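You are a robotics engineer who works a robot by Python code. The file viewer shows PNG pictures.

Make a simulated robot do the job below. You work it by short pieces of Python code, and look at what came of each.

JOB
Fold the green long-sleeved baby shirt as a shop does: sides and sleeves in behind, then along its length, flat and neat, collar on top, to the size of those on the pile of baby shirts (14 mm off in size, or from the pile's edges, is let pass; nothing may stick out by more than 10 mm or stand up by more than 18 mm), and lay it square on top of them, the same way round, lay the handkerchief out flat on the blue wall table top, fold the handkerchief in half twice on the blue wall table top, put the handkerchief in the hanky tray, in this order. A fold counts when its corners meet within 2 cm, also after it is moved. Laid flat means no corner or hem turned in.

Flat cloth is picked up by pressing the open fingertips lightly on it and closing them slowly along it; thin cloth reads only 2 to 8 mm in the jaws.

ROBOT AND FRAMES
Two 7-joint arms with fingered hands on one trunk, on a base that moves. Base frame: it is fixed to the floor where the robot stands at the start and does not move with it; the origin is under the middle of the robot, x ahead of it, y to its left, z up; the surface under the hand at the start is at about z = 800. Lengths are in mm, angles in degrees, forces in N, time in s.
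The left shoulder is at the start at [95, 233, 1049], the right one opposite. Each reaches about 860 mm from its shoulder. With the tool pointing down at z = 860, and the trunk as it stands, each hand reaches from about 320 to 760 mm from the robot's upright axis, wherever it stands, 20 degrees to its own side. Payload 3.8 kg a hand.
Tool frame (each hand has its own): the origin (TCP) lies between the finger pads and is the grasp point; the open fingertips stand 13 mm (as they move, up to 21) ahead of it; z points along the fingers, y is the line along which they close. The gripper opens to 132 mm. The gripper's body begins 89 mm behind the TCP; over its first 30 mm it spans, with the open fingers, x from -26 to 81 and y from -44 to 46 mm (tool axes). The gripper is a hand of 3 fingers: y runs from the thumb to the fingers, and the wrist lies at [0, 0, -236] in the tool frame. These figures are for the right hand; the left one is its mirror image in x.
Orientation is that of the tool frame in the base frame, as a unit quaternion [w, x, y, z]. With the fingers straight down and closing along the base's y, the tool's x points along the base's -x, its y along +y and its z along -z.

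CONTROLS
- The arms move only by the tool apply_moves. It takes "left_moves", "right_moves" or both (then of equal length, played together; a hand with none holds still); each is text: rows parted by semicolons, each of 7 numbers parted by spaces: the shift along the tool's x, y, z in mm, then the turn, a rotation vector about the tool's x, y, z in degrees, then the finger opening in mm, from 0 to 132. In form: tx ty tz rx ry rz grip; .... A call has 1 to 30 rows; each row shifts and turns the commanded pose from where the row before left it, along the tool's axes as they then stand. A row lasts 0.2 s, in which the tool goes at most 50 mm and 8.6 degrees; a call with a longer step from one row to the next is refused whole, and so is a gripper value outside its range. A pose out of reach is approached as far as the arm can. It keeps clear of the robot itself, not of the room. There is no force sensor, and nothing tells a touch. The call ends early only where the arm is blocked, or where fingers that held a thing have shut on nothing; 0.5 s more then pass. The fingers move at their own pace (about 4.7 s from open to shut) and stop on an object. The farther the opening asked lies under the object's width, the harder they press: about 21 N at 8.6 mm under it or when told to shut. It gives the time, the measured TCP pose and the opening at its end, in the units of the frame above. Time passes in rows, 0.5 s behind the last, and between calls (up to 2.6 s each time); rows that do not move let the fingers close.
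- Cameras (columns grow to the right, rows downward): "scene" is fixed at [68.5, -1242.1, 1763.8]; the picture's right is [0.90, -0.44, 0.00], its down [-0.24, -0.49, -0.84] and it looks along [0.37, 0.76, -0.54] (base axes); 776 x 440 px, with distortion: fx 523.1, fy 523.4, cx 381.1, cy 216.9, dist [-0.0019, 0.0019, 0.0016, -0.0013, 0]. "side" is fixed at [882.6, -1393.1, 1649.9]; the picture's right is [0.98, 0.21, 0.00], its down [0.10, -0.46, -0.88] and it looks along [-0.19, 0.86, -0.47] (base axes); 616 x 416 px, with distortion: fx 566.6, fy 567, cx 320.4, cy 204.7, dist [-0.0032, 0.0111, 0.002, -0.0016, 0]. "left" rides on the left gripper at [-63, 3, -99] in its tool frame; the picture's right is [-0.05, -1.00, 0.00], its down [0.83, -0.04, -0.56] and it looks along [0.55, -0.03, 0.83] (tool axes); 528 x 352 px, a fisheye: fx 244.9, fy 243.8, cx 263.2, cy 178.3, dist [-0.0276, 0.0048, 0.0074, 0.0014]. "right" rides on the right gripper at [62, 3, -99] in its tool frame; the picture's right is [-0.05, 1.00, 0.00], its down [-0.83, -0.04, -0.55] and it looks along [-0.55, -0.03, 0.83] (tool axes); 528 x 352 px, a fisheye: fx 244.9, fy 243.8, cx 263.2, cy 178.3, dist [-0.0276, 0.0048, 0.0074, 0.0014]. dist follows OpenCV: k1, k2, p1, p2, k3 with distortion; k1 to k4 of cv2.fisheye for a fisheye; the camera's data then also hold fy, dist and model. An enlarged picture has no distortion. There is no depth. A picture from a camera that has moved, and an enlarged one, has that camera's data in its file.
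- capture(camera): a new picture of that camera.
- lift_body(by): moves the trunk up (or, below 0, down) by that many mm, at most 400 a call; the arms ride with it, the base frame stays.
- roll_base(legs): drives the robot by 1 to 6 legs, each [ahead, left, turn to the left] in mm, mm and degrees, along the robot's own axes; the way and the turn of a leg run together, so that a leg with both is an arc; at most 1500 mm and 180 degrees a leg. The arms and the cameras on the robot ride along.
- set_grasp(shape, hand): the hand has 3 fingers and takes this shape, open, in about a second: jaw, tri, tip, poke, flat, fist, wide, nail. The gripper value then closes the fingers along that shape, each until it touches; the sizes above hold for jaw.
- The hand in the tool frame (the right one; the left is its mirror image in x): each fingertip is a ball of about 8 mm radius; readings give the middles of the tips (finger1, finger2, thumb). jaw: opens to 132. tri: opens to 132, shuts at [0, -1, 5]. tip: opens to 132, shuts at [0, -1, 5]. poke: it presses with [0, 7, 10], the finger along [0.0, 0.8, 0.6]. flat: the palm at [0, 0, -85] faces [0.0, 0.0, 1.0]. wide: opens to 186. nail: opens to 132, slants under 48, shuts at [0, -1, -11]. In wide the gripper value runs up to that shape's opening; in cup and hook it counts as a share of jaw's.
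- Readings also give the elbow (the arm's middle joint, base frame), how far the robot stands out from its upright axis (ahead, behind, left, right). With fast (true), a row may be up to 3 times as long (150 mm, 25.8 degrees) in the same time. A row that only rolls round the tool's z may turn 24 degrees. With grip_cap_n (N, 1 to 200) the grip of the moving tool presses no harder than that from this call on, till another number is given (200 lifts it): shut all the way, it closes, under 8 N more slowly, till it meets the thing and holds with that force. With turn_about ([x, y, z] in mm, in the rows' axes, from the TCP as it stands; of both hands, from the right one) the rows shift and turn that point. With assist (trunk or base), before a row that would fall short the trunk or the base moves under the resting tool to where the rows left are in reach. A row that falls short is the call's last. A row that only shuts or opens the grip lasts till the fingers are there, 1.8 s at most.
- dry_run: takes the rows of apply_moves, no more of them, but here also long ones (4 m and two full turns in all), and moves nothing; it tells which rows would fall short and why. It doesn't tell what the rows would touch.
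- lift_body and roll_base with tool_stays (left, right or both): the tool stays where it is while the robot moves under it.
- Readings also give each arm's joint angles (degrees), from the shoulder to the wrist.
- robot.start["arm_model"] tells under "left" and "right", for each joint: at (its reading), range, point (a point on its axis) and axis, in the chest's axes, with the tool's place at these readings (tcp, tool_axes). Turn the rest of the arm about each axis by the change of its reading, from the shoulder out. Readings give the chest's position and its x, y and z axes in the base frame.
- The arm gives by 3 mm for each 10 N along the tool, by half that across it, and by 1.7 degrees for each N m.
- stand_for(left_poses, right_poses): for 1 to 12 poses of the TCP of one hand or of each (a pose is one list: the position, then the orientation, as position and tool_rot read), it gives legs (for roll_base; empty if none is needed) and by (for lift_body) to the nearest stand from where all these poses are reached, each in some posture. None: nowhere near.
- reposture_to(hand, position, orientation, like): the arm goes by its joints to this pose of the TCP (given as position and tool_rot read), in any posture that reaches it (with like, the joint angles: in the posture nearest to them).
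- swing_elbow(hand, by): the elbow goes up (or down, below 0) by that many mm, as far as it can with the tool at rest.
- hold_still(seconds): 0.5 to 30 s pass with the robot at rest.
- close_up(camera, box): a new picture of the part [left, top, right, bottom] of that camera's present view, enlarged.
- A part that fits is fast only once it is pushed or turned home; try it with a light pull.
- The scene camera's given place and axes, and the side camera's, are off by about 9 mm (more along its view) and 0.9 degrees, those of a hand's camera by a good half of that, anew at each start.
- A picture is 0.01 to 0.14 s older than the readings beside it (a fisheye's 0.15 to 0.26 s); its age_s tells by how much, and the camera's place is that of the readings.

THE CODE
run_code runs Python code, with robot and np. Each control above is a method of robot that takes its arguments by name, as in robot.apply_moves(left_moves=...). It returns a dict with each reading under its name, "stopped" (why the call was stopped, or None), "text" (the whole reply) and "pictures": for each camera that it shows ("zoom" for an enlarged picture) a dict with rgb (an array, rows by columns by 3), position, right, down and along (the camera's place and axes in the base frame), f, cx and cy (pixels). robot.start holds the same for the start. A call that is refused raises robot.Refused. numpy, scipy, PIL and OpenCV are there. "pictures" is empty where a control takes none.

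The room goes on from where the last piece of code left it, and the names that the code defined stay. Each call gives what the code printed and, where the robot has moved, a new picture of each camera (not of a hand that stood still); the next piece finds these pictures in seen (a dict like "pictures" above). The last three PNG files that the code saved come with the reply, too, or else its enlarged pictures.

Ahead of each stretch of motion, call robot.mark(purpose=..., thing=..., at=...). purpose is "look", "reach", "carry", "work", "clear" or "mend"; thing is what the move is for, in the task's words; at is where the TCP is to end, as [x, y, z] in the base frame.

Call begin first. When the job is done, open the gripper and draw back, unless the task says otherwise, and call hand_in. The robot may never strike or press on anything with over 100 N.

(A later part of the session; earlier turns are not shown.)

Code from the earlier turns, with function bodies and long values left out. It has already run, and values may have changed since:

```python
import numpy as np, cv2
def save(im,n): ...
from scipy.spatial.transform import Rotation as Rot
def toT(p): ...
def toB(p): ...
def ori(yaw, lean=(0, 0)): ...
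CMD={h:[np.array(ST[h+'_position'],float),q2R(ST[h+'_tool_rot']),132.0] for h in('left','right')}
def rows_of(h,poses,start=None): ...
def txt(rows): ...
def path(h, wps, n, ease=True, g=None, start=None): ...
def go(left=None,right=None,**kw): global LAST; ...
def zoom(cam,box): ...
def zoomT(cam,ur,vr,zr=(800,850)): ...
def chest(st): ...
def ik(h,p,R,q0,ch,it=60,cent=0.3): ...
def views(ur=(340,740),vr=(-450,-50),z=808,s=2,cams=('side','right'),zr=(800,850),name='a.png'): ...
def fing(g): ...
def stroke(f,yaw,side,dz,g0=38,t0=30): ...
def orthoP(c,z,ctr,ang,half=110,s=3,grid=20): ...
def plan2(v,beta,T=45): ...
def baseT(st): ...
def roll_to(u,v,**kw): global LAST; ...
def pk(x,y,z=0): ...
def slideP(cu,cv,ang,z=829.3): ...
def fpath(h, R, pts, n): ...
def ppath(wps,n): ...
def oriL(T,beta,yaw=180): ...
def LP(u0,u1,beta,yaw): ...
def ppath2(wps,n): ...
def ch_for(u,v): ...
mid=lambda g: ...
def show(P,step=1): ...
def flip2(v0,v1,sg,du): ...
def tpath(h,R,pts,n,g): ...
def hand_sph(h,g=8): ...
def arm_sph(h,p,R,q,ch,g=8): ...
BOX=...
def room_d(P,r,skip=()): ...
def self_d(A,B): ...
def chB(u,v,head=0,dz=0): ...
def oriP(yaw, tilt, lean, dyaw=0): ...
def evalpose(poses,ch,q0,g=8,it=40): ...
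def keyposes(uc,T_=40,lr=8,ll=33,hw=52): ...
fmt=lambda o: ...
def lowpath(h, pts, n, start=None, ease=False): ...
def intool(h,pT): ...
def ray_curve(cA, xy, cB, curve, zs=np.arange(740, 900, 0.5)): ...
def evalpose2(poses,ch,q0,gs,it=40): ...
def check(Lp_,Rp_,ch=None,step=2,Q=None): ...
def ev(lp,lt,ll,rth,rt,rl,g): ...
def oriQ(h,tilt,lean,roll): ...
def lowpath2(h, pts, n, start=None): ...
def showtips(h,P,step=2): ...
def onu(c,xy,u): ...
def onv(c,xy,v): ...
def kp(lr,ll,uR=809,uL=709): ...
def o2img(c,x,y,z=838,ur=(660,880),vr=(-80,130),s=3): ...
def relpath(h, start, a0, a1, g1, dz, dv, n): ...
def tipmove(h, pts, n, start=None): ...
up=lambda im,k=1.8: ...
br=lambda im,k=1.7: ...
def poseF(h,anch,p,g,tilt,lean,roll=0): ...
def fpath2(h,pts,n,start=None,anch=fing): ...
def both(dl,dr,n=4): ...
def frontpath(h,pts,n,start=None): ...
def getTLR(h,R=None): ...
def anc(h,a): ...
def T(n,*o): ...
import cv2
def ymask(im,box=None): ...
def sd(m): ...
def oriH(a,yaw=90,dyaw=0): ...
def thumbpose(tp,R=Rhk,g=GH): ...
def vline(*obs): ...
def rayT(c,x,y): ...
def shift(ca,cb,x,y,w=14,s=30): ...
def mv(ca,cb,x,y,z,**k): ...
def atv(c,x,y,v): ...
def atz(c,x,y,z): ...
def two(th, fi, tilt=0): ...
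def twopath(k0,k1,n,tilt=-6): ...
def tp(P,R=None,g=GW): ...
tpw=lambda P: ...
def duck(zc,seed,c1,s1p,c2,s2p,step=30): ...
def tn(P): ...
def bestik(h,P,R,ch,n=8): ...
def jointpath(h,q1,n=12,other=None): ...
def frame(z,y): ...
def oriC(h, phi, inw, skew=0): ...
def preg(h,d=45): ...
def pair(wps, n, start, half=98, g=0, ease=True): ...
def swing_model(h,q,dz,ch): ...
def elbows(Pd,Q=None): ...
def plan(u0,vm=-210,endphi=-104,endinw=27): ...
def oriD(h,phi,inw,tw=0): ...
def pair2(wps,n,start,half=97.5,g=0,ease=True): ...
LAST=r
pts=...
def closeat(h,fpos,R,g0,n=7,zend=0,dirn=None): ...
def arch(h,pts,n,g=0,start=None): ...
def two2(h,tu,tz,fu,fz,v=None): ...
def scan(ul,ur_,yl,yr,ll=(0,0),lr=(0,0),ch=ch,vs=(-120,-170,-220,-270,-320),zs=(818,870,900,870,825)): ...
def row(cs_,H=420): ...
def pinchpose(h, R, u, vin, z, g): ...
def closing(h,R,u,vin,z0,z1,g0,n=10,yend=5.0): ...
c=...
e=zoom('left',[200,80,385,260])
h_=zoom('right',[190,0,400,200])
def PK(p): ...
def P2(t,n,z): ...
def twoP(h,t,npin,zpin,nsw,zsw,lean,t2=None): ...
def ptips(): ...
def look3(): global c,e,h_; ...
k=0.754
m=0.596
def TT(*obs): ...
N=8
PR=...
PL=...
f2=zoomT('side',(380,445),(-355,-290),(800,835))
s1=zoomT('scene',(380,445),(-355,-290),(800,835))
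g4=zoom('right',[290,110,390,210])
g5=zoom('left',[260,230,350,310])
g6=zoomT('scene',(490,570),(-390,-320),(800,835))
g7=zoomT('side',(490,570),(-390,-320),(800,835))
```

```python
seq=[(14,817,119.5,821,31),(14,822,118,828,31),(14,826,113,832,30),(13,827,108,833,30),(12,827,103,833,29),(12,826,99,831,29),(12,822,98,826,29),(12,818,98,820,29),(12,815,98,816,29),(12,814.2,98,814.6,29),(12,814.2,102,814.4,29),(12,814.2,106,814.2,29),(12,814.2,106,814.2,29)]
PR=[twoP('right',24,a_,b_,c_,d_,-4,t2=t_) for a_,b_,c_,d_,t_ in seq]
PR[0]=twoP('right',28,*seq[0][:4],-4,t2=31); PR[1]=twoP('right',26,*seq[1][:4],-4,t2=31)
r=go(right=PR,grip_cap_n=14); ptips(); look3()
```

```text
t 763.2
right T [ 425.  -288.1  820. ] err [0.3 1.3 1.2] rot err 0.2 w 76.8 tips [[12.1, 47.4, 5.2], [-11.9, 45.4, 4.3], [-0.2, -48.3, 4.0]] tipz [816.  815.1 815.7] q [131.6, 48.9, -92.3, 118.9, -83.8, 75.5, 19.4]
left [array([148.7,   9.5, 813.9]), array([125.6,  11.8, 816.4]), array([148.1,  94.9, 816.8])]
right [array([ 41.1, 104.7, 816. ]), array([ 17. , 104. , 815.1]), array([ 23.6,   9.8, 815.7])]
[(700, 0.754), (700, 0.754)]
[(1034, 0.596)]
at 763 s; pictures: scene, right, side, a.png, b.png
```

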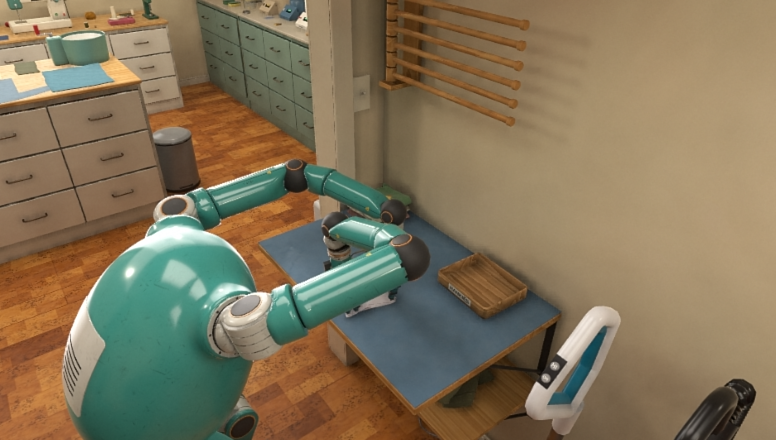

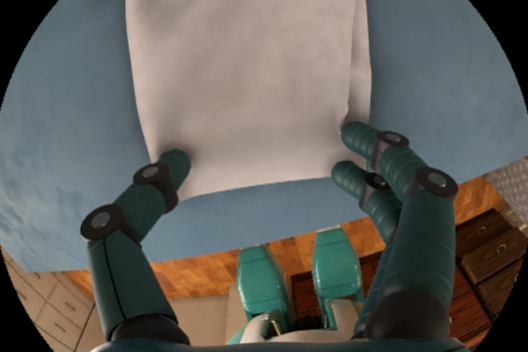

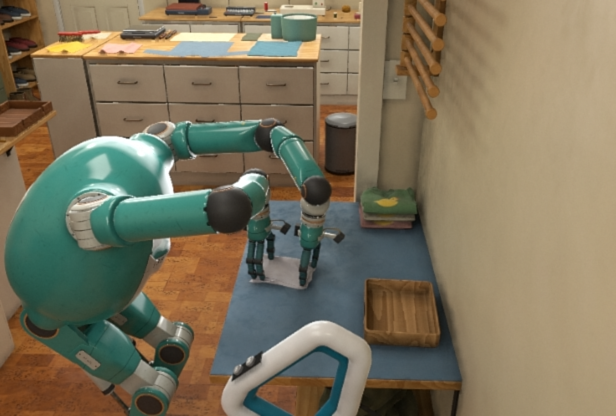

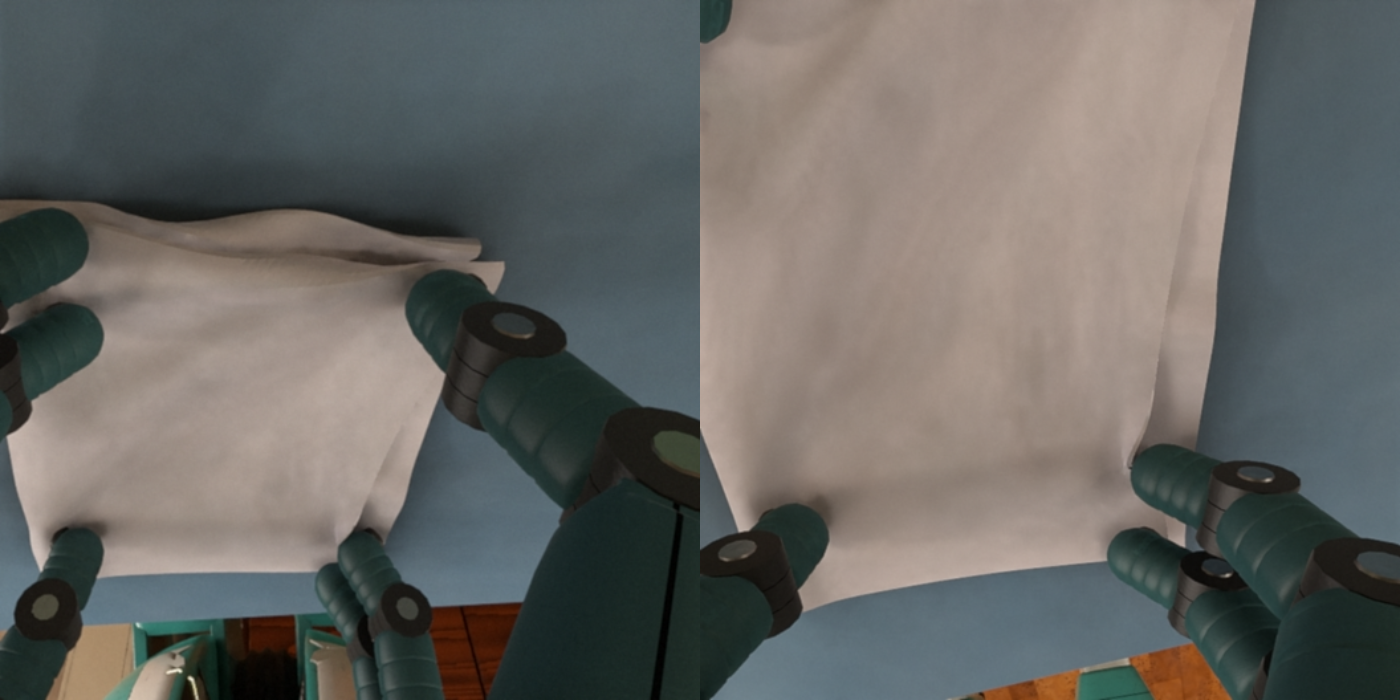

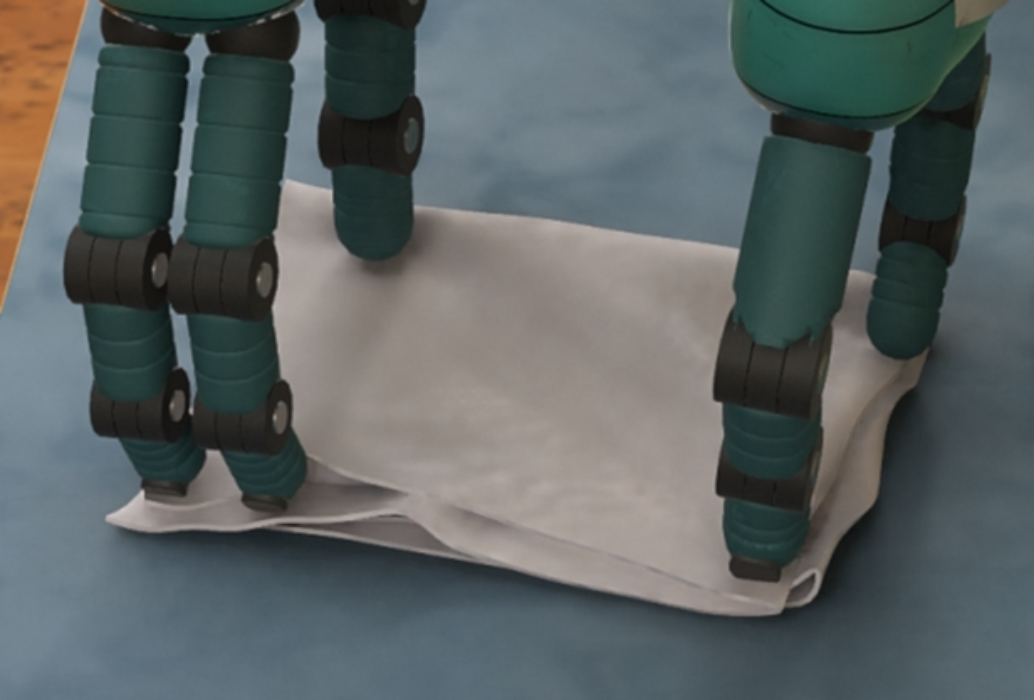

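```python
ts=zoomT('side',(665,870),(-585,-350),(800,850)); tc=zoomT('scene',(665,870),(-585,-350),(800,850))
save(cv2.resize(ts['rgb'],None,fx=2,fy=2,interpolation=cv2.INTER_CUBIC),'a.png'); save(cv2.resize(tc['rgb'],None,fx=2,fy=2,interpolation=cv2.INTER_CUBIC),'b.png'); print(ts['rgb'].shape,tc['rgb'].shape)
```

```text
(417, 616, 3) (443, 776, 3)
at 764 s; pictures: a.png, b.png
```

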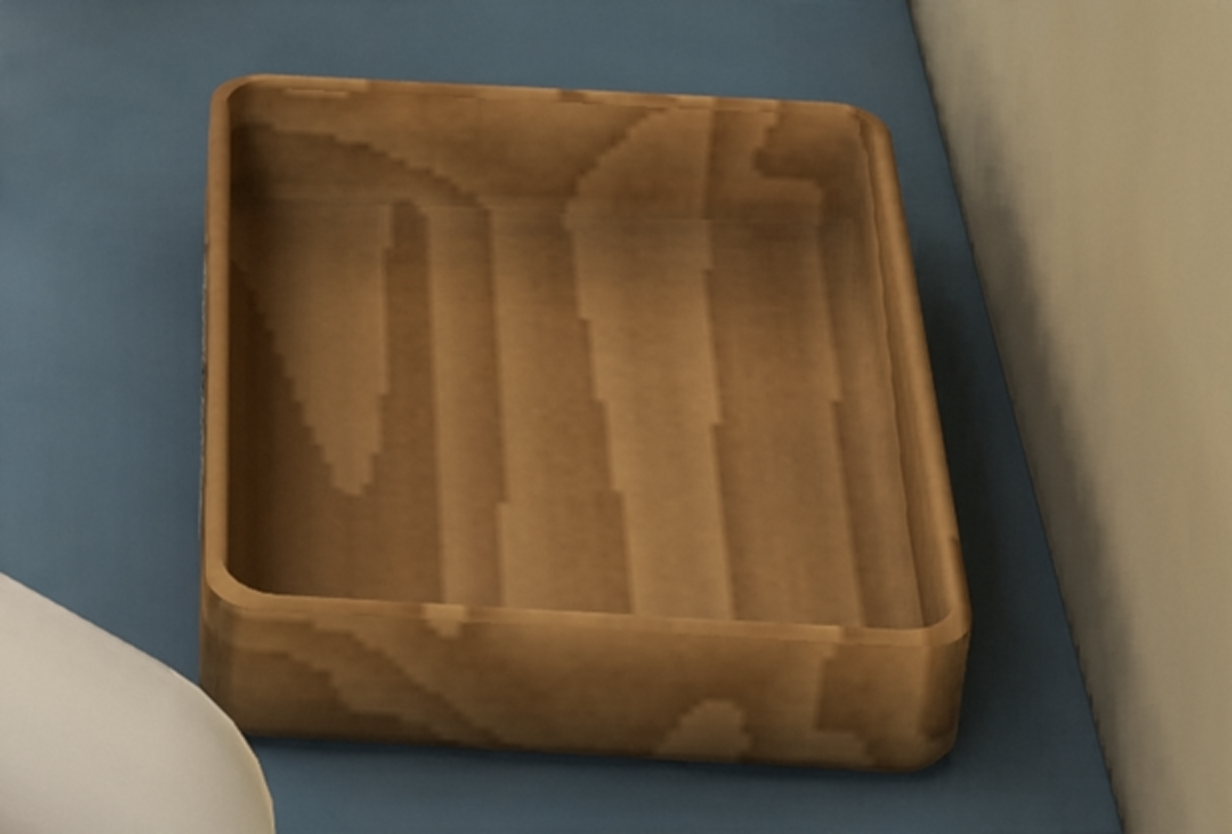

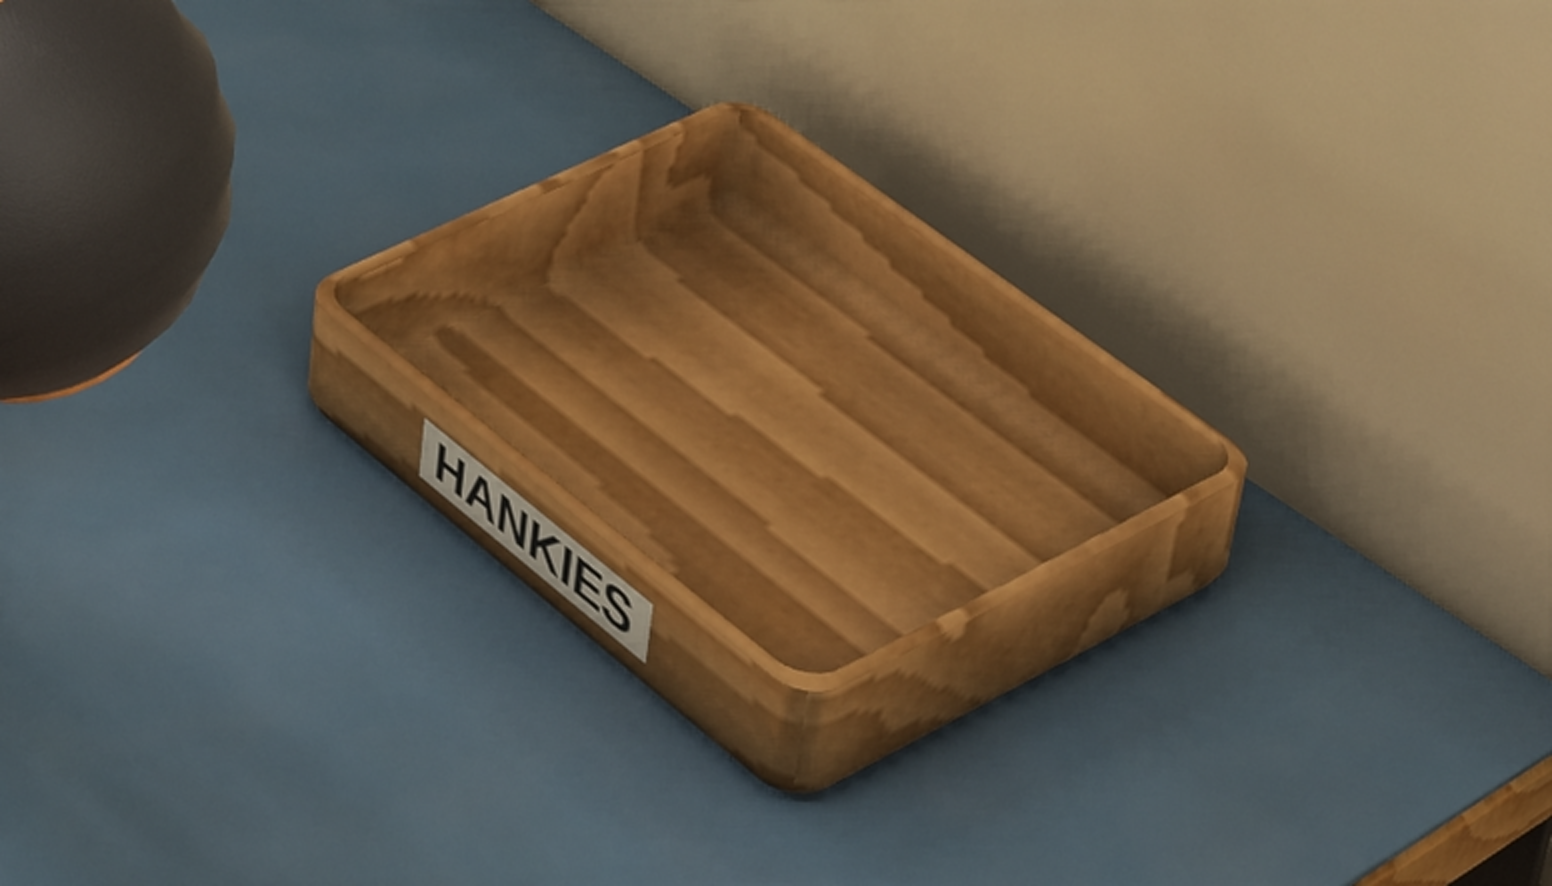

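```python
for nm,a_,b_ in (('rim mark right',(446,611),(947,622)),('floor mark1',(490,208),(497,306)),('floor mark2',(570,214),(552,283)),('floor mark3',(709,220),(637,240)),('rim mark left',(575,97),(548,184)),('floor4',(718,424),(822,394)),('floor5',(612,491),(828,482))):
    p,res=TT((ts,a_[0]/2,a_[1]/2),(tc,b_[0]/2,b_[1]/2)); print(nm,p.round(1),res)
for z in (836,839):
  print(z,'inner rim', [atz(ts,x/2,y/2,z)[:2].tolist() for x,y in ((230,110),(224,560),(270,82),(840,110),(874,135),(951,605),(280,594),(910,627))])
  print(z,'scene', [atz(tc,x/2,y/2,z)[:2].tolist() for x,y in ((345,312),(770,655),(350,279),(705,116),(765,118),(1215,445),(850,666),(1205,482))])
```

```text
rim mark right [ 729.9 -564.7  839.1] [0.6, 0.6]
floor mark1 [ 757.  -375.4  807.4] [0.6, 0.6]
floor mark2 [ 776.6 -377.4  807.7] [0.5, 0.5]
floor mark3 [ 811.1 -376.8  806.7] [0.3, 0.3]
rim mark left [ 776.  -372.4  839.7] [0.2, 0.2]
floor4 [ 804.  -456.1  805.8] [0.6, 0.6]
floor5 [ 776.  -484.6  807.9] [0.9, 0.9]
836 inner rim [[691.5, -376.0], [683.1, -545.2], [701.9, -363.7], [841.7, -369.6], [848.6, -379.7], [840.8, -553.7], [694.9, -556.0], [830.8, -561.3]]
836 scene [[694.0, -378.4], [686.8, -545.2], [704.9, -368.4], [838.7, -372.6], [851.9, -383.6], [842.0, -557.4], [700.0, -560.1], [828.0, -565.9]]
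839 inner rim [[691.2, -380.2], [682.8, -548.8], [701.5, -367.9], [840.8, -373.8], [847.7, -383.9], [839.9, -557.3], [694.5, -559.6], [829.9, -564.8]]
839 scene [[691.3, -381.1], [684.1, -547.4], [702.2, -371.1], [835.5, -375.4], [848.7, -386.3], [838.8, -559.5], [697.3, -562.2], [824.9, -568.0]]
at 764 s; pictures: none, as the robot has not moved
```

```python
ch=chest(LAST); qR=np.array(LAST['right_joint angles'])
def reach(du,dv,poses):
    c2=(ch[0]+toB((du,dv,0)),ch[1]); q=qR.copy(); out=[]
    for p,R in poses:
        q,e_,m_,el=ik('right',toB(p),R,q,c2,it=120); out.append((round(e_,1),round(m_),np.round(q).astype(int).tolist()))
    return out
for du,dv in ((0,0),(50,0),(70,0),(85,0),(70,-50)):
    print(du,dv)
    for nm,poses in (('back',[((486,-280,820),ori(163)),((620,-370,900),ori(125)),((770,-468,880),ori(87.4)),((770,-468,825),ori(87.4)),((792,-468,825),ori(87.4))]),
                     ('front',[((620,-370,900),ori(215)),((780,-468,880),ori(267.4)),((766,-468,825),ori(267.4)),((745,-468,825),ori(267.4))])):
        print('  ',nm,reach(du,dv,poses))
s=robot.stand_for(right_poses=[list(map(float,toB(p)))+list(map(float,np.roll(Rot.from_matrix(R).as_quat(),1))) for p,R in [((486,-280,820),ori(163)),((770,-468,880),ori(87.4)),((792,-468,825),ori(87.4))]]); print(s['text'])
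```

```text
0 0
   back [(np.float64(0.0), 36, [127, 47, -88, 102, -80, 79, 8]), (np.float64(0.0), 27, [133, 49, -92, 72, -71, 88, 13]), (np.float64(45.0), 15, [126, 33, -92, 17, -73, 92, 13]), (np.float64(42.1), 15, [121, 32, -90, 17, -74, 88, 13]), (np.float64(62.4), 15, [121, 32, -89, 17, -75, 87, 13])]
   front [(np.float64(0.0), 27, [132, 49, -91, 72, -71, 88, -77]), (np.float64(56.5), 0, [126, 26, -88, 2, -77, 94, -172]), (np.float64(42.0), 0, [121, 25, -87, 2, -78, 90, -172]), (np.float64(24.9), 0, [121, 25, -85, 2, -80, 91, -172])]
50 0
   back [(np.float64(0.0), 31, [127, 48, -88, 113, -81, 78, 17]), (np.float64(0.0), 28, [133, 56, -90, 87, -72, 87, 22]), (np.float64(0.0), 16, [126, 33, -92, 18, -73, 94, 13]), (np.float64(0.0), 23, [121, 36, -91, 25, -75, 88, 17]), (np.float64(17.2), 18, [121, 33, -89, 20, -76, 89, 14])]
   front [(np.float64(0.0), 28, [132, 56, -90, 87, -72, 87, -68]), (np.float64(17.8), 0, [126, 26, -85, 2, -81, 96, -172]), (np.float64(510.5), 0, [119, -23, -90, 2, -88, 94, -172]), (np.float64(494.8), 0, [121, -23, -90, 2, -89, 94, -172])]
70 0
   back [(np.float64(0.0), 27, [127, 49, -87, 117, -82, 78, 21]), (np.float64(0.0), 29, [132, 58, -89, 93, -72, 86, 26]), (np.float64(0.0), 25, [127, 44, -94, 41, -71, 90, 24]), (np.float64(0.0), 30, [122, 44, -92, 43, -74, 85, 26]), (np.float64(0.0), 20, [121, 34, -90, 22, -75, 89, 15])]
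   front [(np.float64(0.0), 29, [132, 58, -89, 93, -72, 86, -64]), (np.float64(0.0), 13, [125, 40, -86, 32, -78, 93, -159]), (np.float64(0.0), 20, [120, 46, -86, 46, -79, 87, -152]), (np.float64(0.0), 25, [120, 51, -86, 57, -79, 86, -147])]
85 0
   back [(np.float64(0.0), 24, [127, 49, -87, 120, -82, 78, 24]), (np.float64(0.0), 29, [132, 59, -88, 97, -72, 86, 28]), (np.float64(0.0), 26, [128, 49, -94, 50, -71, 89, 29]), (np.float64(0.0), 31, [122, 49, -92, 52, -74, 84, 30]), (np.float64(0.0), 29, [122, 42, -92, 39, -74, 86, 23])]
   front [(np.float64(0.0), 29, [132, 59, -88, 97, -72, 86, -62]), (np.float64(0.0), 19, [125, 46, -87, 44, -77, 92, -153]), (np.float64(0.0), 24, [120, 49, -86, 54, -79, 86, -148]), (np.float64(0.0), 29, [120, 54, -86, 64, -79, 85, -143])]
70 -50
   back [(np.float64(0.0), 34, [129, 40, -87, 110, -81, 78, 23]), (np.float64(0.0), 29, [134, 50, -89, 89, -71, 86, 29]), (np.float64(0.0), 25, [128, 39, -94, 38, -71, 90, 28]), (np.float64(0.0), 30, [123, 39, -92, 41, -74, 85, 29]), (np.float64(0.3), 9, [122, 24, -89, 11, -76, 90, 14])]
   front [(np.float64(0.0), 29, [134, 50, -89, 89, -72, 86, -61]), (np.float64(0.0), 16, [126, 34, -87, 29, -77, 93, -156]), (np.float64(0.0), 23, [121, 40, -86, 44, -79, 87, -149]), (np.float64(0.0), 29, [121, 45, -87, 55, -79, 86, -143])]
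legs: [[150.0, 0.0, 0.0], [0.0, 0.0, 15.0]]
by: 0.0
at 764 s; pictures: scene, side
```

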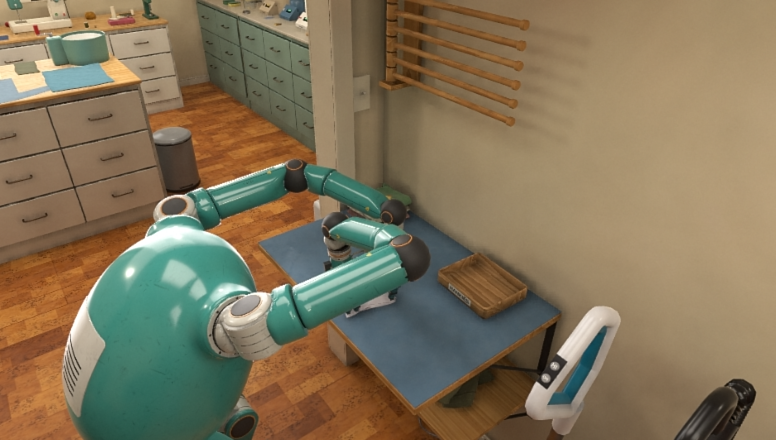

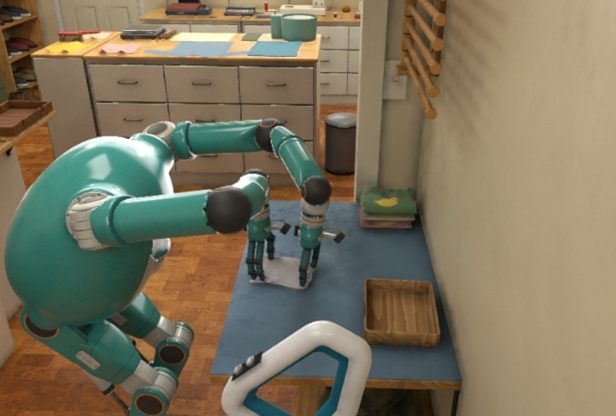

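```python
for k_,v_ in list(globals().items()):
    if isinstance(v_,dict) and 'robot x, y, heading' in v_:
        try: print(k_,v_['time'],baseT(v_),v_.get('stands out'))
        except Exception as ex: print(k_,ex)
print(BOX)
z1=zoom('side',[60,230,330,416]); z2=zoom('scene',[180,250,480,440]); save(row([z1,z2],480),'a.png')
```

```text
r 763.2 (array([  11.8, -251.7]), 9.4) [630.0, 280.0, 300.0, 380.0]
ST 0.0 (array([1.2, 0.5]), 0.1) [600.0, 280.0, 440.0, 540.0]
LAST 763.2 (array([  11.8, -251.7]), 9.4) [630.0, 280.0, 300.0, 380.0]
{'back': ([876, -2000, 0], [1000, 2000, 3000]), 'leftwall': ([747, 143, 0], [1000, 260, 3000]), 'casing': ([674, 131, 0], [747, 270, 3000]), 'switch': ([740, 123, 1160], [825, 140, 1252]), 'rack': ([760, -30, 1262], [876, 50, 1700]), 'rods': ([778, -480, 1288], [804, 0, 1700]), 'table': ([358, -665, 770], [876, 117, 802]), 'pile': ([685, -60, 802], [860, 110, 884]), 'tray': ([678, -570, 802], [852, -368, 842])}
[(709, 0.869), (840, 0.923)]
at 764 s; pictures: a.png
```

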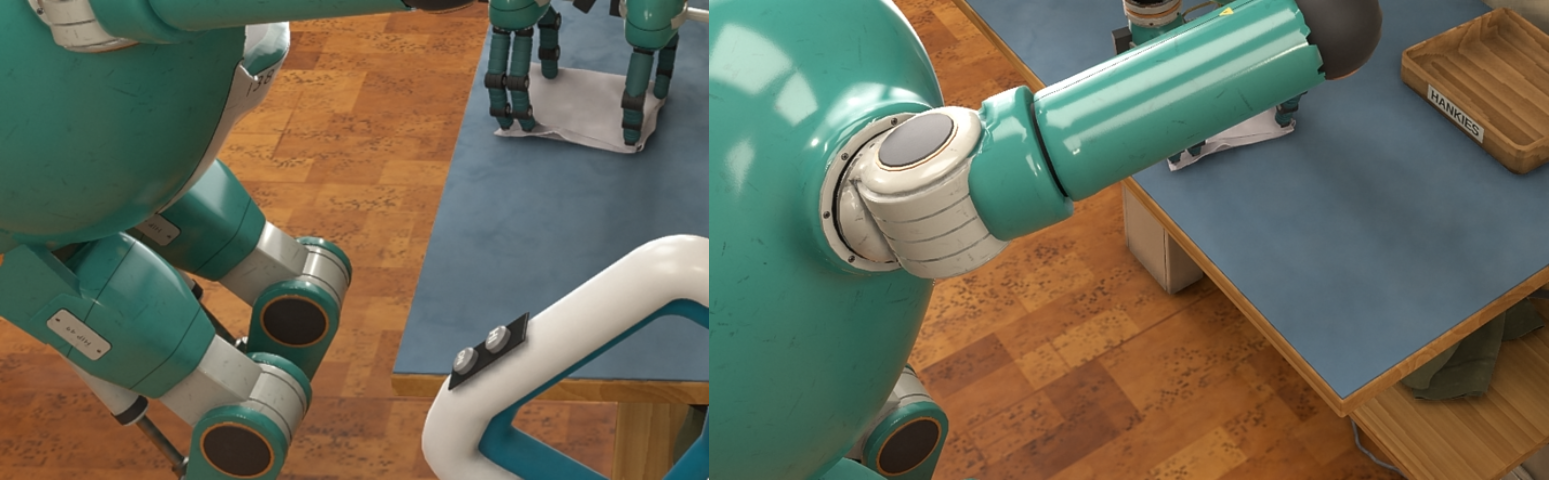

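```python
print('knee axis',TT((z1,240*0.869,443*0.869),(z2,(910-709)*0.923,445*0.923)))
print('knee front',atv(z1,311*0.869,395*0.869,-350),atv(z1,352*0.869,270*0.869,-150))
print('shelf', [atz(z2,(1345-709)*0.923,415*0.923,z) for z in (200,300,400)],[atz(z2,(1410-709)*0.923,478*0.923,z) for z in (200,300,400)])
print('shelf side',[atz(z1,615*0.869,410*0.869,z) for z in (200,300,400)],[atz(z1,610*0.869,478*0.869,z) for z in (200,300,400)])
print('box',atz(z2,(1172-709)*0.923,293*0.923,0),atz(z2,(1125-709)*0.923,248*0.923,0))
print('head',atv(z1,290*0.869,30*0.869,-252))
```

```text
knee axis (array([  91.1, -270.5,  397.1]), [74.9, 74.9])
knee front [ 174.5 -350.   452.3] [ 174.8 -150.   458.2]
shelf [array([ 660.2, -344.3,  200. ]), array([ 608.5, -400. ,  300. ]), array([ 556.7, -455.6,  400. ])] [array([ 666.6, -471.2,  200. ]), array([ 614.5, -518.7,  300. ]), array([ 562.4, -566.3,  400. ])]
shelf side [array([ 491.3, -113.1,  200. ]), array([ 499.1, -210.6,  300. ]), array([ 507., -308.,  400.])] [array([ 492.8, -226.5,  200. ]), array([ 500.5, -316.1,  300. ]), array([ 508.3, -405.7,  400. ])]
box [682.1 134.4   0. ] [671.9 271.2   0. ]
head [ 172.5 -252.   863.5]
at 764 s; pictures: none, as the robot has not moved
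```

```python
pl=toT(CMD['left'][0]); pr=toT(CMD['right'][0]); Rl=CMD['left'][1]; Rr=CMD['right'][1]
n=16
PL=path('left',[(pl+[0,0,22],Rl),((535,-240,890),ori(0,(2,0))),((470,-70,925),ori(15))],n,g=CMD['left'][2])
PR=path('right',[(pr+[0,0,22],Rr),((408,-282,880),ori(163))],n,g=np.r_[[CMD['right'][2]]*6,np.linspace(73,47,n-6)])
Q=check(PL,PR,step=2)
d=robot.dry_run(left_moves=txt(rows_of('left',PL)),right_moves=txt(rows_of('right',PR))); print(d['text'][:60])
```

```text
1 {'left': (0.0, 30, 'table', 22), 'right': (0.0, 25, 'table', 8), 'self': 25} [130, 28, -89, 69, -69, 85, -31] [131, 49, -91, 119, -84, 77, 19]
3 {'left': (0.0, 29, 'table', 50), 'right': (0.0, 25, 'table', 17), 'self': 25} [133, 33, -89, 74, -69, 86, -27] [131, 50, -89, 119, -83, 78, 19]
5 {'left': (0.0, 30, 'table', 71), 'right': (0.0, 25, 'table', 27), 'self': 28} [134, 42, -89, 84, -69, 85, -21] [131, 50, -87, 119, -82, 80, 18]
7 {'left': (0.0, 29, 'table', 85), 'right': (0.0, 26, 'table', 37), 'self': 34} [135, 50, -89, 92, -69, 86, -18] [131, 51, -86, 118, -80, 81, 18]
9 {'left': (0.0, 29, 'table', 97), 'right': (0.0, 26, 'table', 46), 'self': 58} [135, 58, -88, 99, -69, 86, -14] [132, 51, -85, 118, -78, 81, 18]
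11 {'left': (0.0, 28, 'table', 105), 'right': (0.0, 26, 'table', 55), 'self': 75} [135, 66, -88, 106, -69, 87, -11] [132, 51, -84, 118, -76, 82, 19]
13 {'left': (0.0, 27, 'table', 110), 'right': (0.0, 27, 'table', 62), 'self': 93} [135, 74, -87, 113, -69, 88, -9] [133, 51, -83, 117, -74, 82, 20]
15 {'left': (0.0, 26, 'table', 110), 'right': (0.0, 26, 'table', 65), 'self': 105} [134, 78, -86, 116, -69, 89, -8] [133, 51, -83, 118, -74, 83, 20]
every row is in reach
left fingertips at the last pose, as n
at 764 s; pictures: scene, side
```

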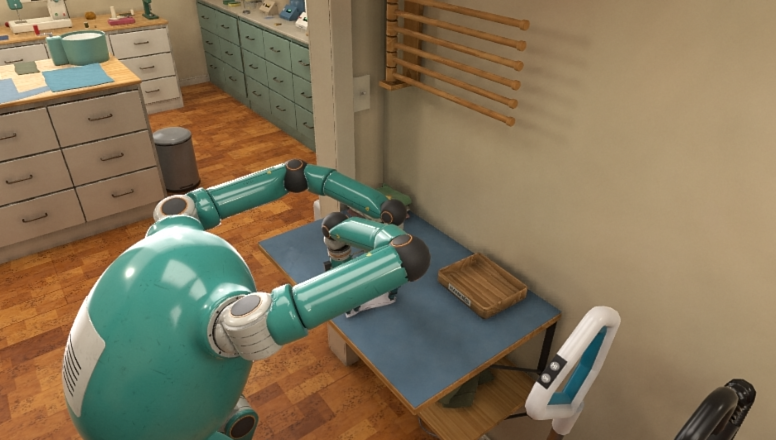

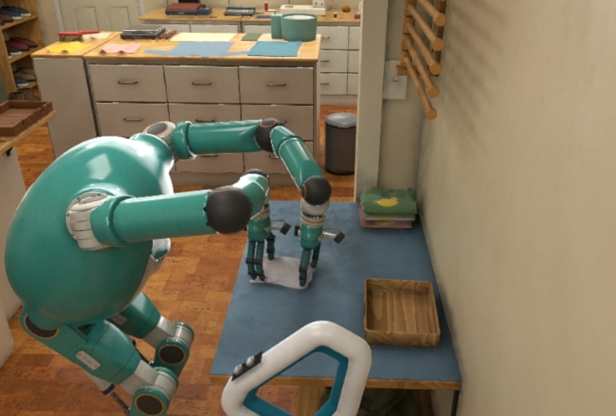

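```python
robot.mark(purpose='clear',thing='handkerchief',at=[float(x) for x in toB((408,-282,880))])
r=go(left=PL,right=PR,grip_cap_n=14)
cs=views((370,600),(-400,-190),z=808,s=2,cams=('side','right','left'))
f2=zoomT('side',(380,445),(-355,-300),(800,830)); s1=zoomT('scene',(380,445),(-355,-300),(800,830)); save(row([f2,s1],440),'b.png')
g6=zoomT('scene',(500,570),(-390,-330),(800,830)); g7=zoomT('side',(500,570),(-390,-330),(800,830)); save(row([g7,g6],440),'c.png')
```

```text
t 767.1
left T [470.  -68.6 925.1] err [0.  1.4 0.1] rot err 0.2 w 68.4 tips [[-12.0, 41.5, 4.3], [11.3, 42.3, 4.3], [0.2, -43.0, 3.6]] tipz [920.8 920.8 921.5] q [136.8, 78.1, -89.1, 115.7, -68.4, 87.4, -8.8]
right T [ 408.4 -281.6  878.3] err [ 0.4  0.4 -1.7] rot err 0.4 w 46.8 tips [[11.9, 30.7, 4.7], [-12.2, 31.8, 5.3], [-0.2, -32.2, 4.6]] tipz [873.6 872.9 873.8] q [136.8, 51.2, -87.7, 117.7, -72.2, 78.8, 18.9]
[(649, 0.948), (770, 1.007)]
[(649, 0.948), (770, 1.007)]
at 767 s; pictures: scene, right, left, side, a.png, b.png, c.png
```

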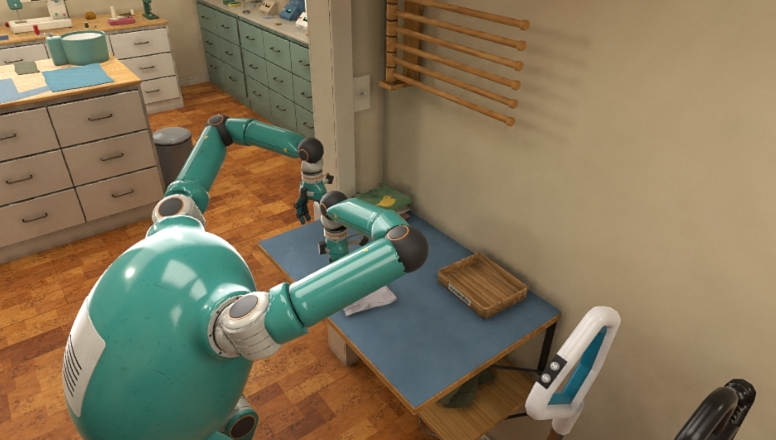

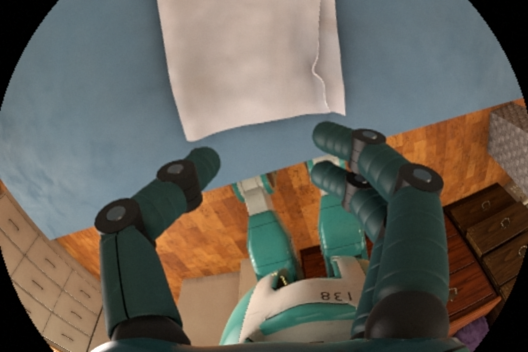

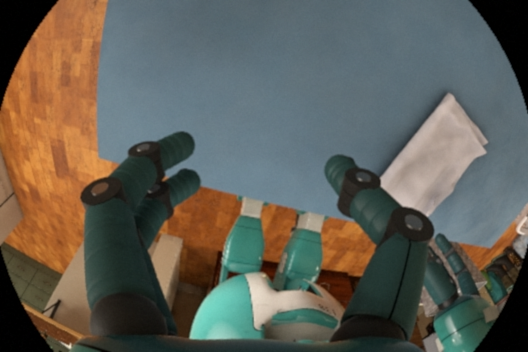

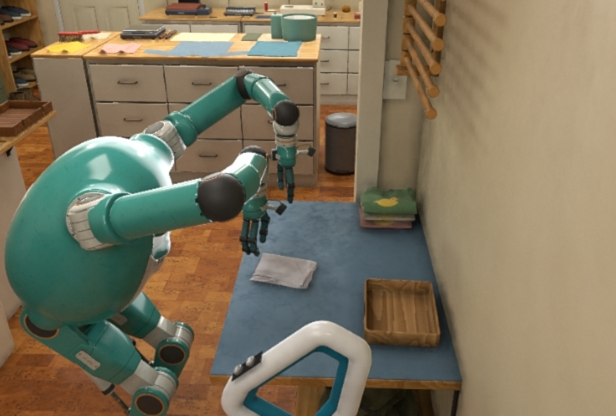

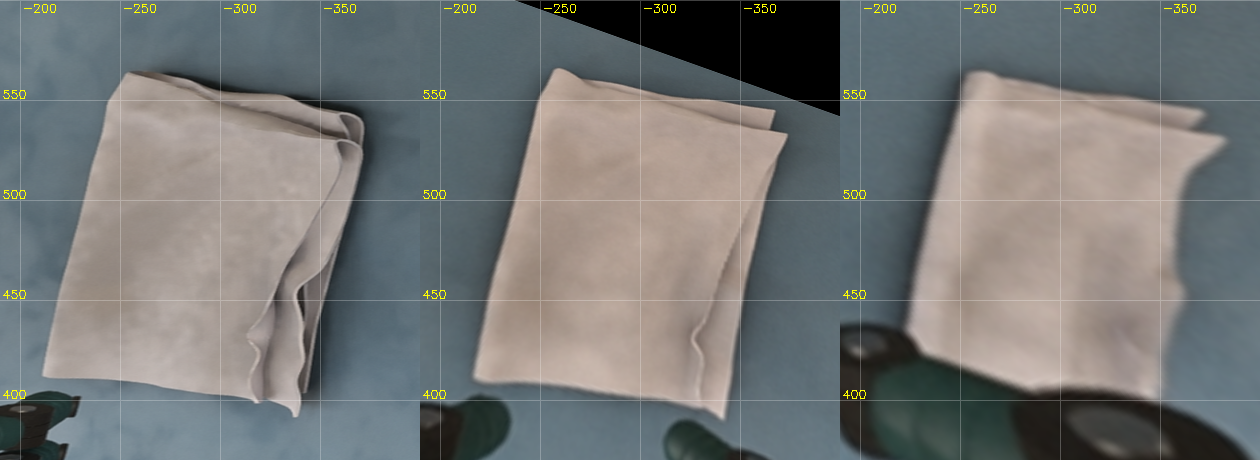

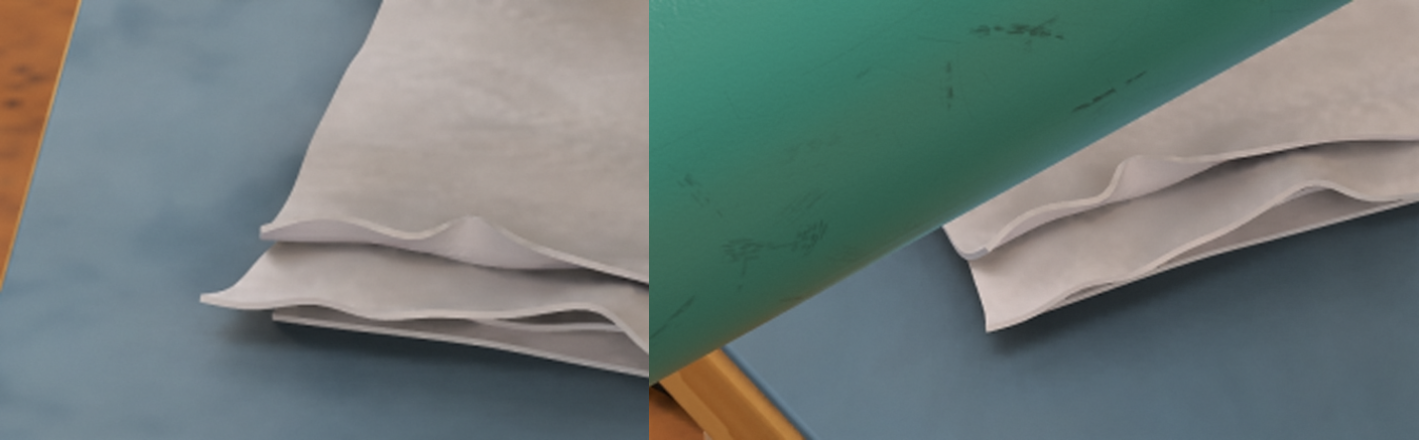

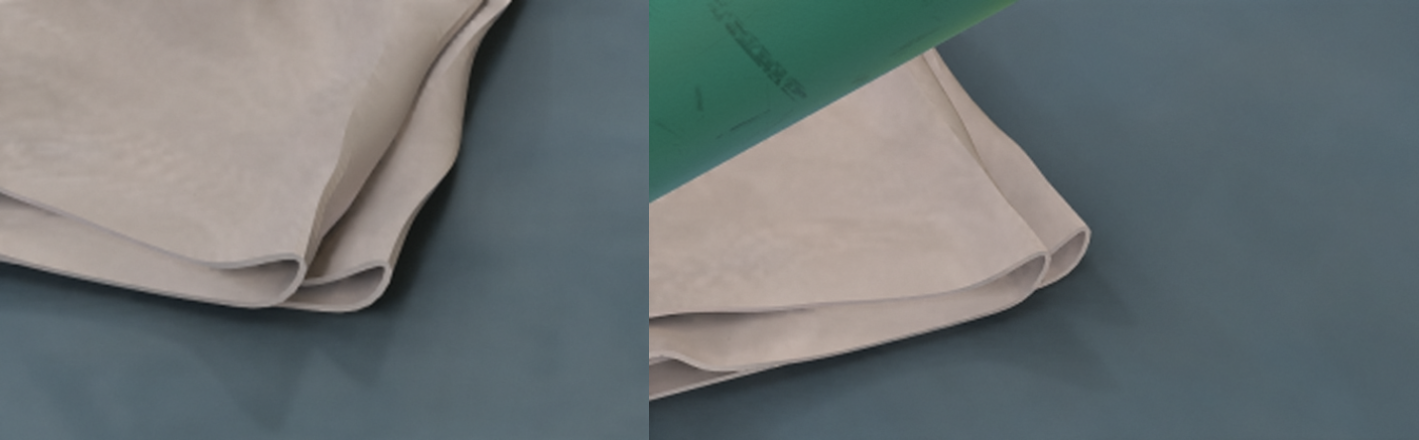

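```python
h1=zoom('right',[290,60,370,140]); h2=zoomT('right',(510,570),(-385,-340),(800,825)); save(row([h1,h2],600),'a.png')
a_=0.948;b_=1.007
pts={}
for nm,obs in (('A',[(f2,261*a_,232*a_),(s1,(971-649)*b_,256*b_)]),('B',[(f2,200*a_,298*a_),(s1,(987-649)*b_,330*b_)]),('topfar',[(g7,304*a_,266*a_),(g6,(1049-649)*b_,262*b_)]),('lowfar',[(g7,390*a_,272*a_),(g6,(1090-649)*b_,236*b_)])):
    p,res=TT(*obs); pts[nm]=p; print(nm,p.round(1),PK(p),res)
p=atz(f2,273*a_,319*a_,803.6); print("A'",p,PK(p)); pts["A'"]=np.array(p)
for i,j in (('A','B'),('A',"A'"),('B',"A'"),('topfar','lowfar')): print(i,j,round(np.linalg.norm(pts[i]-pts[j]),1))
```

```text
Traceback (most recent call last):
  File "code419", line 1, in <module>
    h1=zoom('right',[290,60,370,140]); h2=zoomT('right',(510,570),(-385,-340),(800,825)); save(row([h1,h2],600),'a.png')
                                          ~~~~~^^^^^^^^^^^^^^^^^^^^^^^^^^^^^^^^^^^^^^^^^
  File "code11", line 68, in zoomT
    return zoom(cam,[max(0,uv[:,0].min()),max(0,uv[:,1].min()),min(W,uv[:,0].max()),min(H,uv[:,1].max())])
  File "code11", line 63, in zoom
    z=robot.close_up(camera=cam,box=[int(b) for b in box])['pictures']['zoom']; z['cam']=cam
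      ~~~~~~~~~~~~~~^^^^^^^^^^^^^^^^^^^^^^^^^^^^^^^^^^^^^^
Refused: -32 is not a number from 0 to 352
at 767 s; pictures: 1782_zoom.png
```

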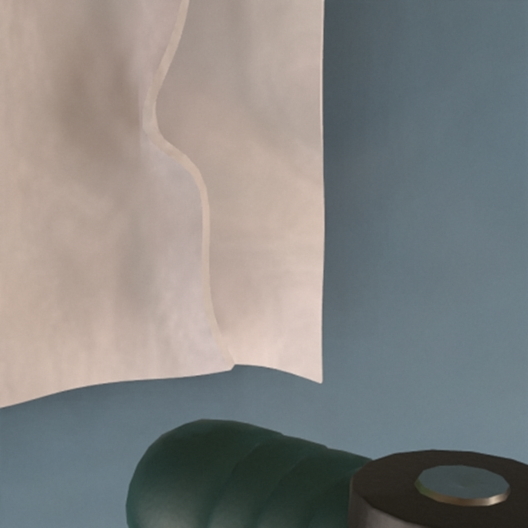

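```python
a_=0.948;b_=1.007
pts={}
for nm,obs in (('A',[(f2,261*a_,232*a_),(s1,(971-649)*b_,256*b_),(h1,233,367)]),('B',[(f2,200*a_,298*a_),(s1,(987-649)*b_,330*b_),(h1,322,382)]),('topfar',[(g7,304*a_,266*a_),(g6,(1049-649)*b_,262*b_)]),('lowfar',[(g7,390*a_,272*a_),(g6,(1090-649)*b_,236*b_)])):
    p,res=TT(*obs); pts[nm]=p; print(nm,p.round(1),PK(p),res)
p=atz(f2,273*a_,319*a_,803.6); print("A'",p,PK(p)); pts["A'"]=np.array(p)
for i,j in (('A','B'),('A',"A'"),('B',"A'"),('topfar','lowfar')): print(i,j,round(np.linalg.norm(pts[i]-pts[j]),1))
cr=cs['right']; print(cr['rgb'].shape); save(cr['rgb'],'a.png')
```

```text
A [ 399.  -328.5  814.9] [ 13.1 104.3 814.9] [1.6, 1.7, 1.0]
B [ 391.8 -341.3  811. ] [  9.9 118.6 811. ] [0.8, 0.1, 0.8]
topfar [ 531.  -368.7  813.7] [151.  104.1 813.7] [0.4, 0.4]
lowfar [ 544.1 -364.4  810. ] [162.4  96.2 810. ] [0.3, 0.3]
A' [ 403.1 -336.8  803.6] [ 19.4 111.  803.6]
A B 15.2
A A' 14.6
B A' 14.2
topfar lowfar 14.3
(528, 528, 3)
at 767 s; pictures: a.png
```

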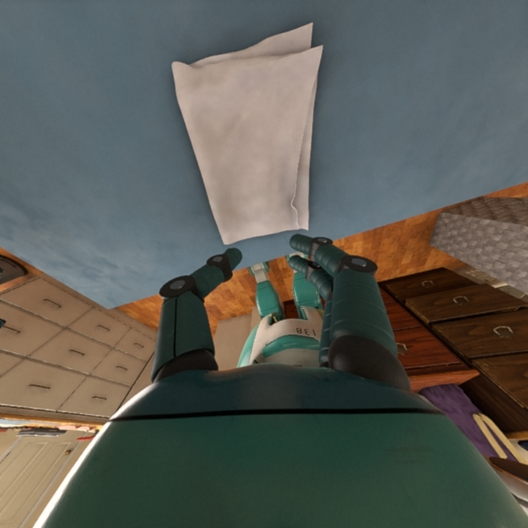

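```python
robot.mark(purpose='reach',thing='handkerchief',at=[float(x) for x in toB((483,-271,819))])
r=roll_to(97,-252)
cs=views((370,600),(-400,-190),z=808,s=2,cams=('side','right'))
```

```text
stopped None base (array([  89.5, -253. ]), 9.5)
left T [551.9 -70.4 925.5] err [0. 0. 0.] rot err 0.0 w 68.4 tips [[-12.0, 41.5, 4.3], [11.3, 42.3, 4.3], [0.2, -43.0, 3.6]] tipz [921.2 921.3 921.9] q [136.8, 77.9, -89.1, 115.7, -68.4, 87.4, -8.8]
right T [ 490.3 -282.7  878.6] err [0. 0. 0.] rot err 0.0 w 46.8 tips [[11.9, 30.7, 4.7], [-12.2, 31.8, 5.3], [-0.6, -32.5, 4.8]] tipz [873.9 873.3 873.8] q [136.7, 51.2, -87.7, 117.6, -72.1, 79.0, 19.1]
at 769 s; pictures: scene, right, left, side, a.png
```

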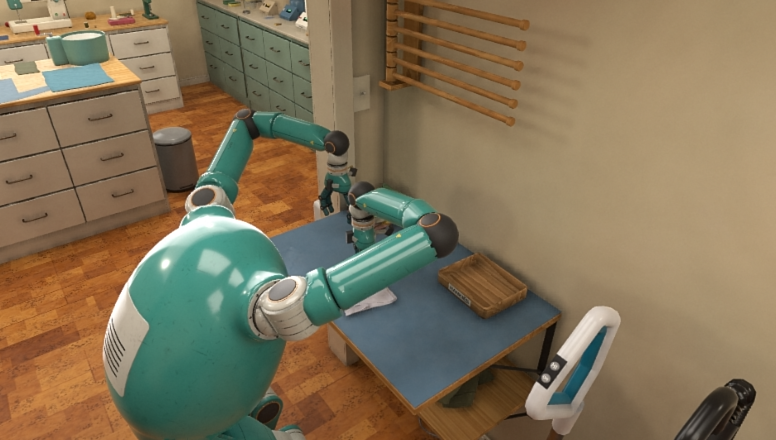

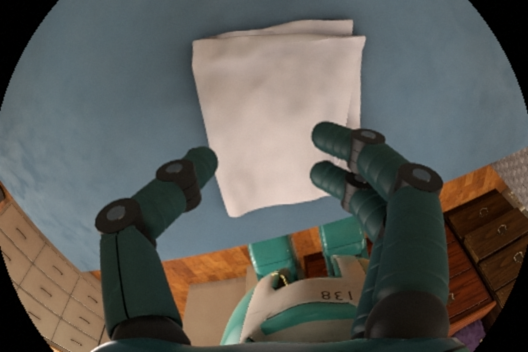

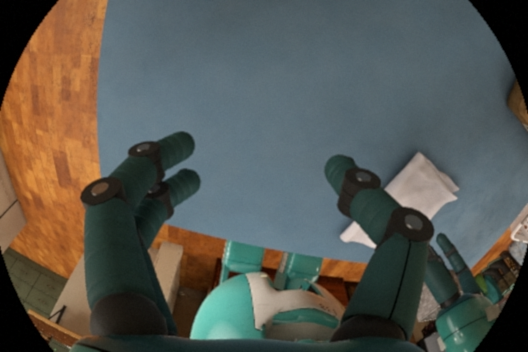

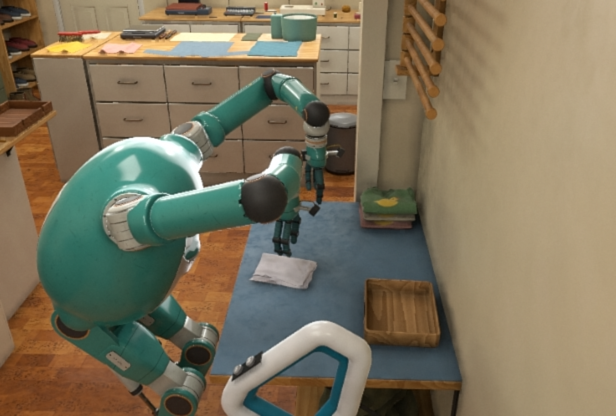

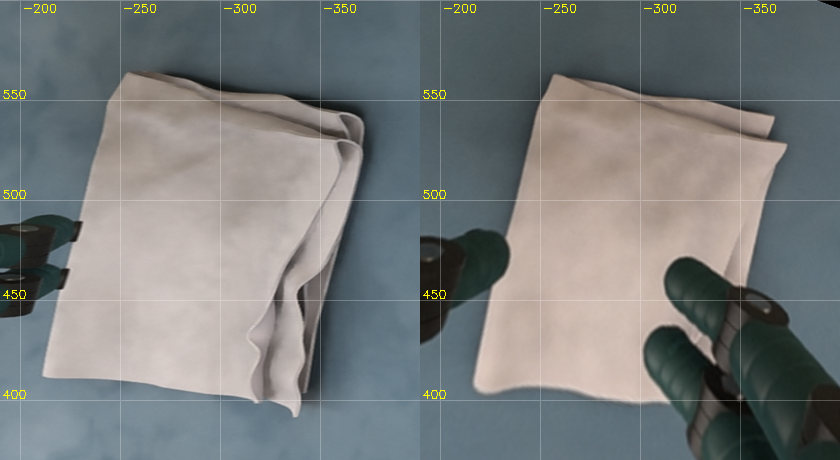

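```python
print(np.round(hand_sph('right',45)[:14],1)); print(np.round(hand_sph('right',8)[:14],1))
n1=np.array([-np.sin(np.radians(12)),-np.cos(np.radians(12)),0]); RP=ori(168)
th0=np.array([489,-239.5,0]); S=62; fi0=th0+S*n1; G1=S-17.3
def fpose(fi,z,R,g,y=None):
    y=fing(g)[1] if y is None else y
    return (toB((fi[0],fi[1],z))-R@np.array([0,y,4.8]),R,float(g))
p0=fpose(fi0,814.3,RP,G1)
D=path('right',[(toT(p0[0])+[0,0,14],RP),(toT(p0[0]),RP)],9,g=G1)
RT2=ori(87.4); fi1=np.array([752,-467,0])
seq=[p0,fpose(fi0,900,RP,0),fpose(fi1,900,RT2,0),fpose(fi1,820,RT2,0),fpose(fi1,820,RT2,G1)]
d=robot.dry_run(right_moves=txt(rows_of('right',seq))); print(d['text'])
Q=check([tuple(CMD['left'])]*5,seq,step=1)
```

```text
[[ 12.   31.    5.    8. ]
 [ 12.   41.6 -12.2  10. ]
 [ 12.   54.1 -42.   11. ]
 [ 12.   41.5 -68.   11. ]
 [ 12.   28.  -90.   12. ]
 [-12.   31.    5.    8. ]
 [-12.   41.6 -12.2  10. ]
 [-12.   54.1 -42.   11. ]
 [-12.   41.5 -68.   11. ]
 [-12.   28.  -90.   12. ]
 [  0.  -31.    5.    8. ]
 [  0.  -41.6 -12.2  10. ]
 [  0.  -54.1 -42.   11. ]
 [  0.  -41.5 -68.   11. ]]
[[ 12.   12.5   5.    8. ]
 [ 12.   25.5 -10.4  10. ]
 [ 12.   43.3 -42.   11. ]
 [ 12.   36.2 -68.   11. ]
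 [ 12.   28.  -90.   12. ]
 [-12.   12.5   5.    8. ]
 [-12.   25.5 -10.4  10. ]
 [-12.   43.3 -42.   11. ]
 [-12.   36.2 -68.   11. ]
 [-12.   28.  -90.   12. ]
 [  0.  -12.5   5.    8. ]
 [  0.  -25.5 -10.4  10. ]
 [  0.  -43.3 -42.   11. ]
 [  0.  -36.2 -68.   11. ]]
every row is in reach
right fingertips at the last pose, as now bent (base frame): [[827.0, -332.0, 820.0], [822.0, -308.0, 820.0], [888.0, -311.0, 820.0]]
0 {'left': (0.0, 27, 'table', 110), 'right': (0.0, 25, 'table', 4), 'self': 112} [135, 78, -87, 116, -69, 88, -8] [130, 47, -90, 119, -81, 75, 19]
1 {'left': (0.0, 26, 'table', 110), 'right': (0.0, 24, 'table', 90), 'self': 124} [134, 78, -86, 116, -69, 89, -8] [137, 54, -83, 120, -70, 83, 15]
2 {'left': (0.0, 26, 'table', 110), 'right': (0.0, 24, 'tray', 50), 'self': 336} [134, 78, -85, 116, -69, 89, -8] [130, 50, -94, 51, -71, 91, 30]
3 {'left': (0.0, 26, 'table', 110), 'right': (0.0, 32, 'tray', -10), 'self': 337} [133, 78, -85, 116, -69, 89, -8] [123, 50, -94, 55, -73, 83, 32]
4 {'left': (0.0, 26, 'table', 110), 'right': (0.0, 30, 'tray', -10), 'self': 345} [133, 78, -84, 116, -69, 89, -8] [122, 44, -93, 43, -73, 85, 25]
at 769 s; pictures: scene, side
```

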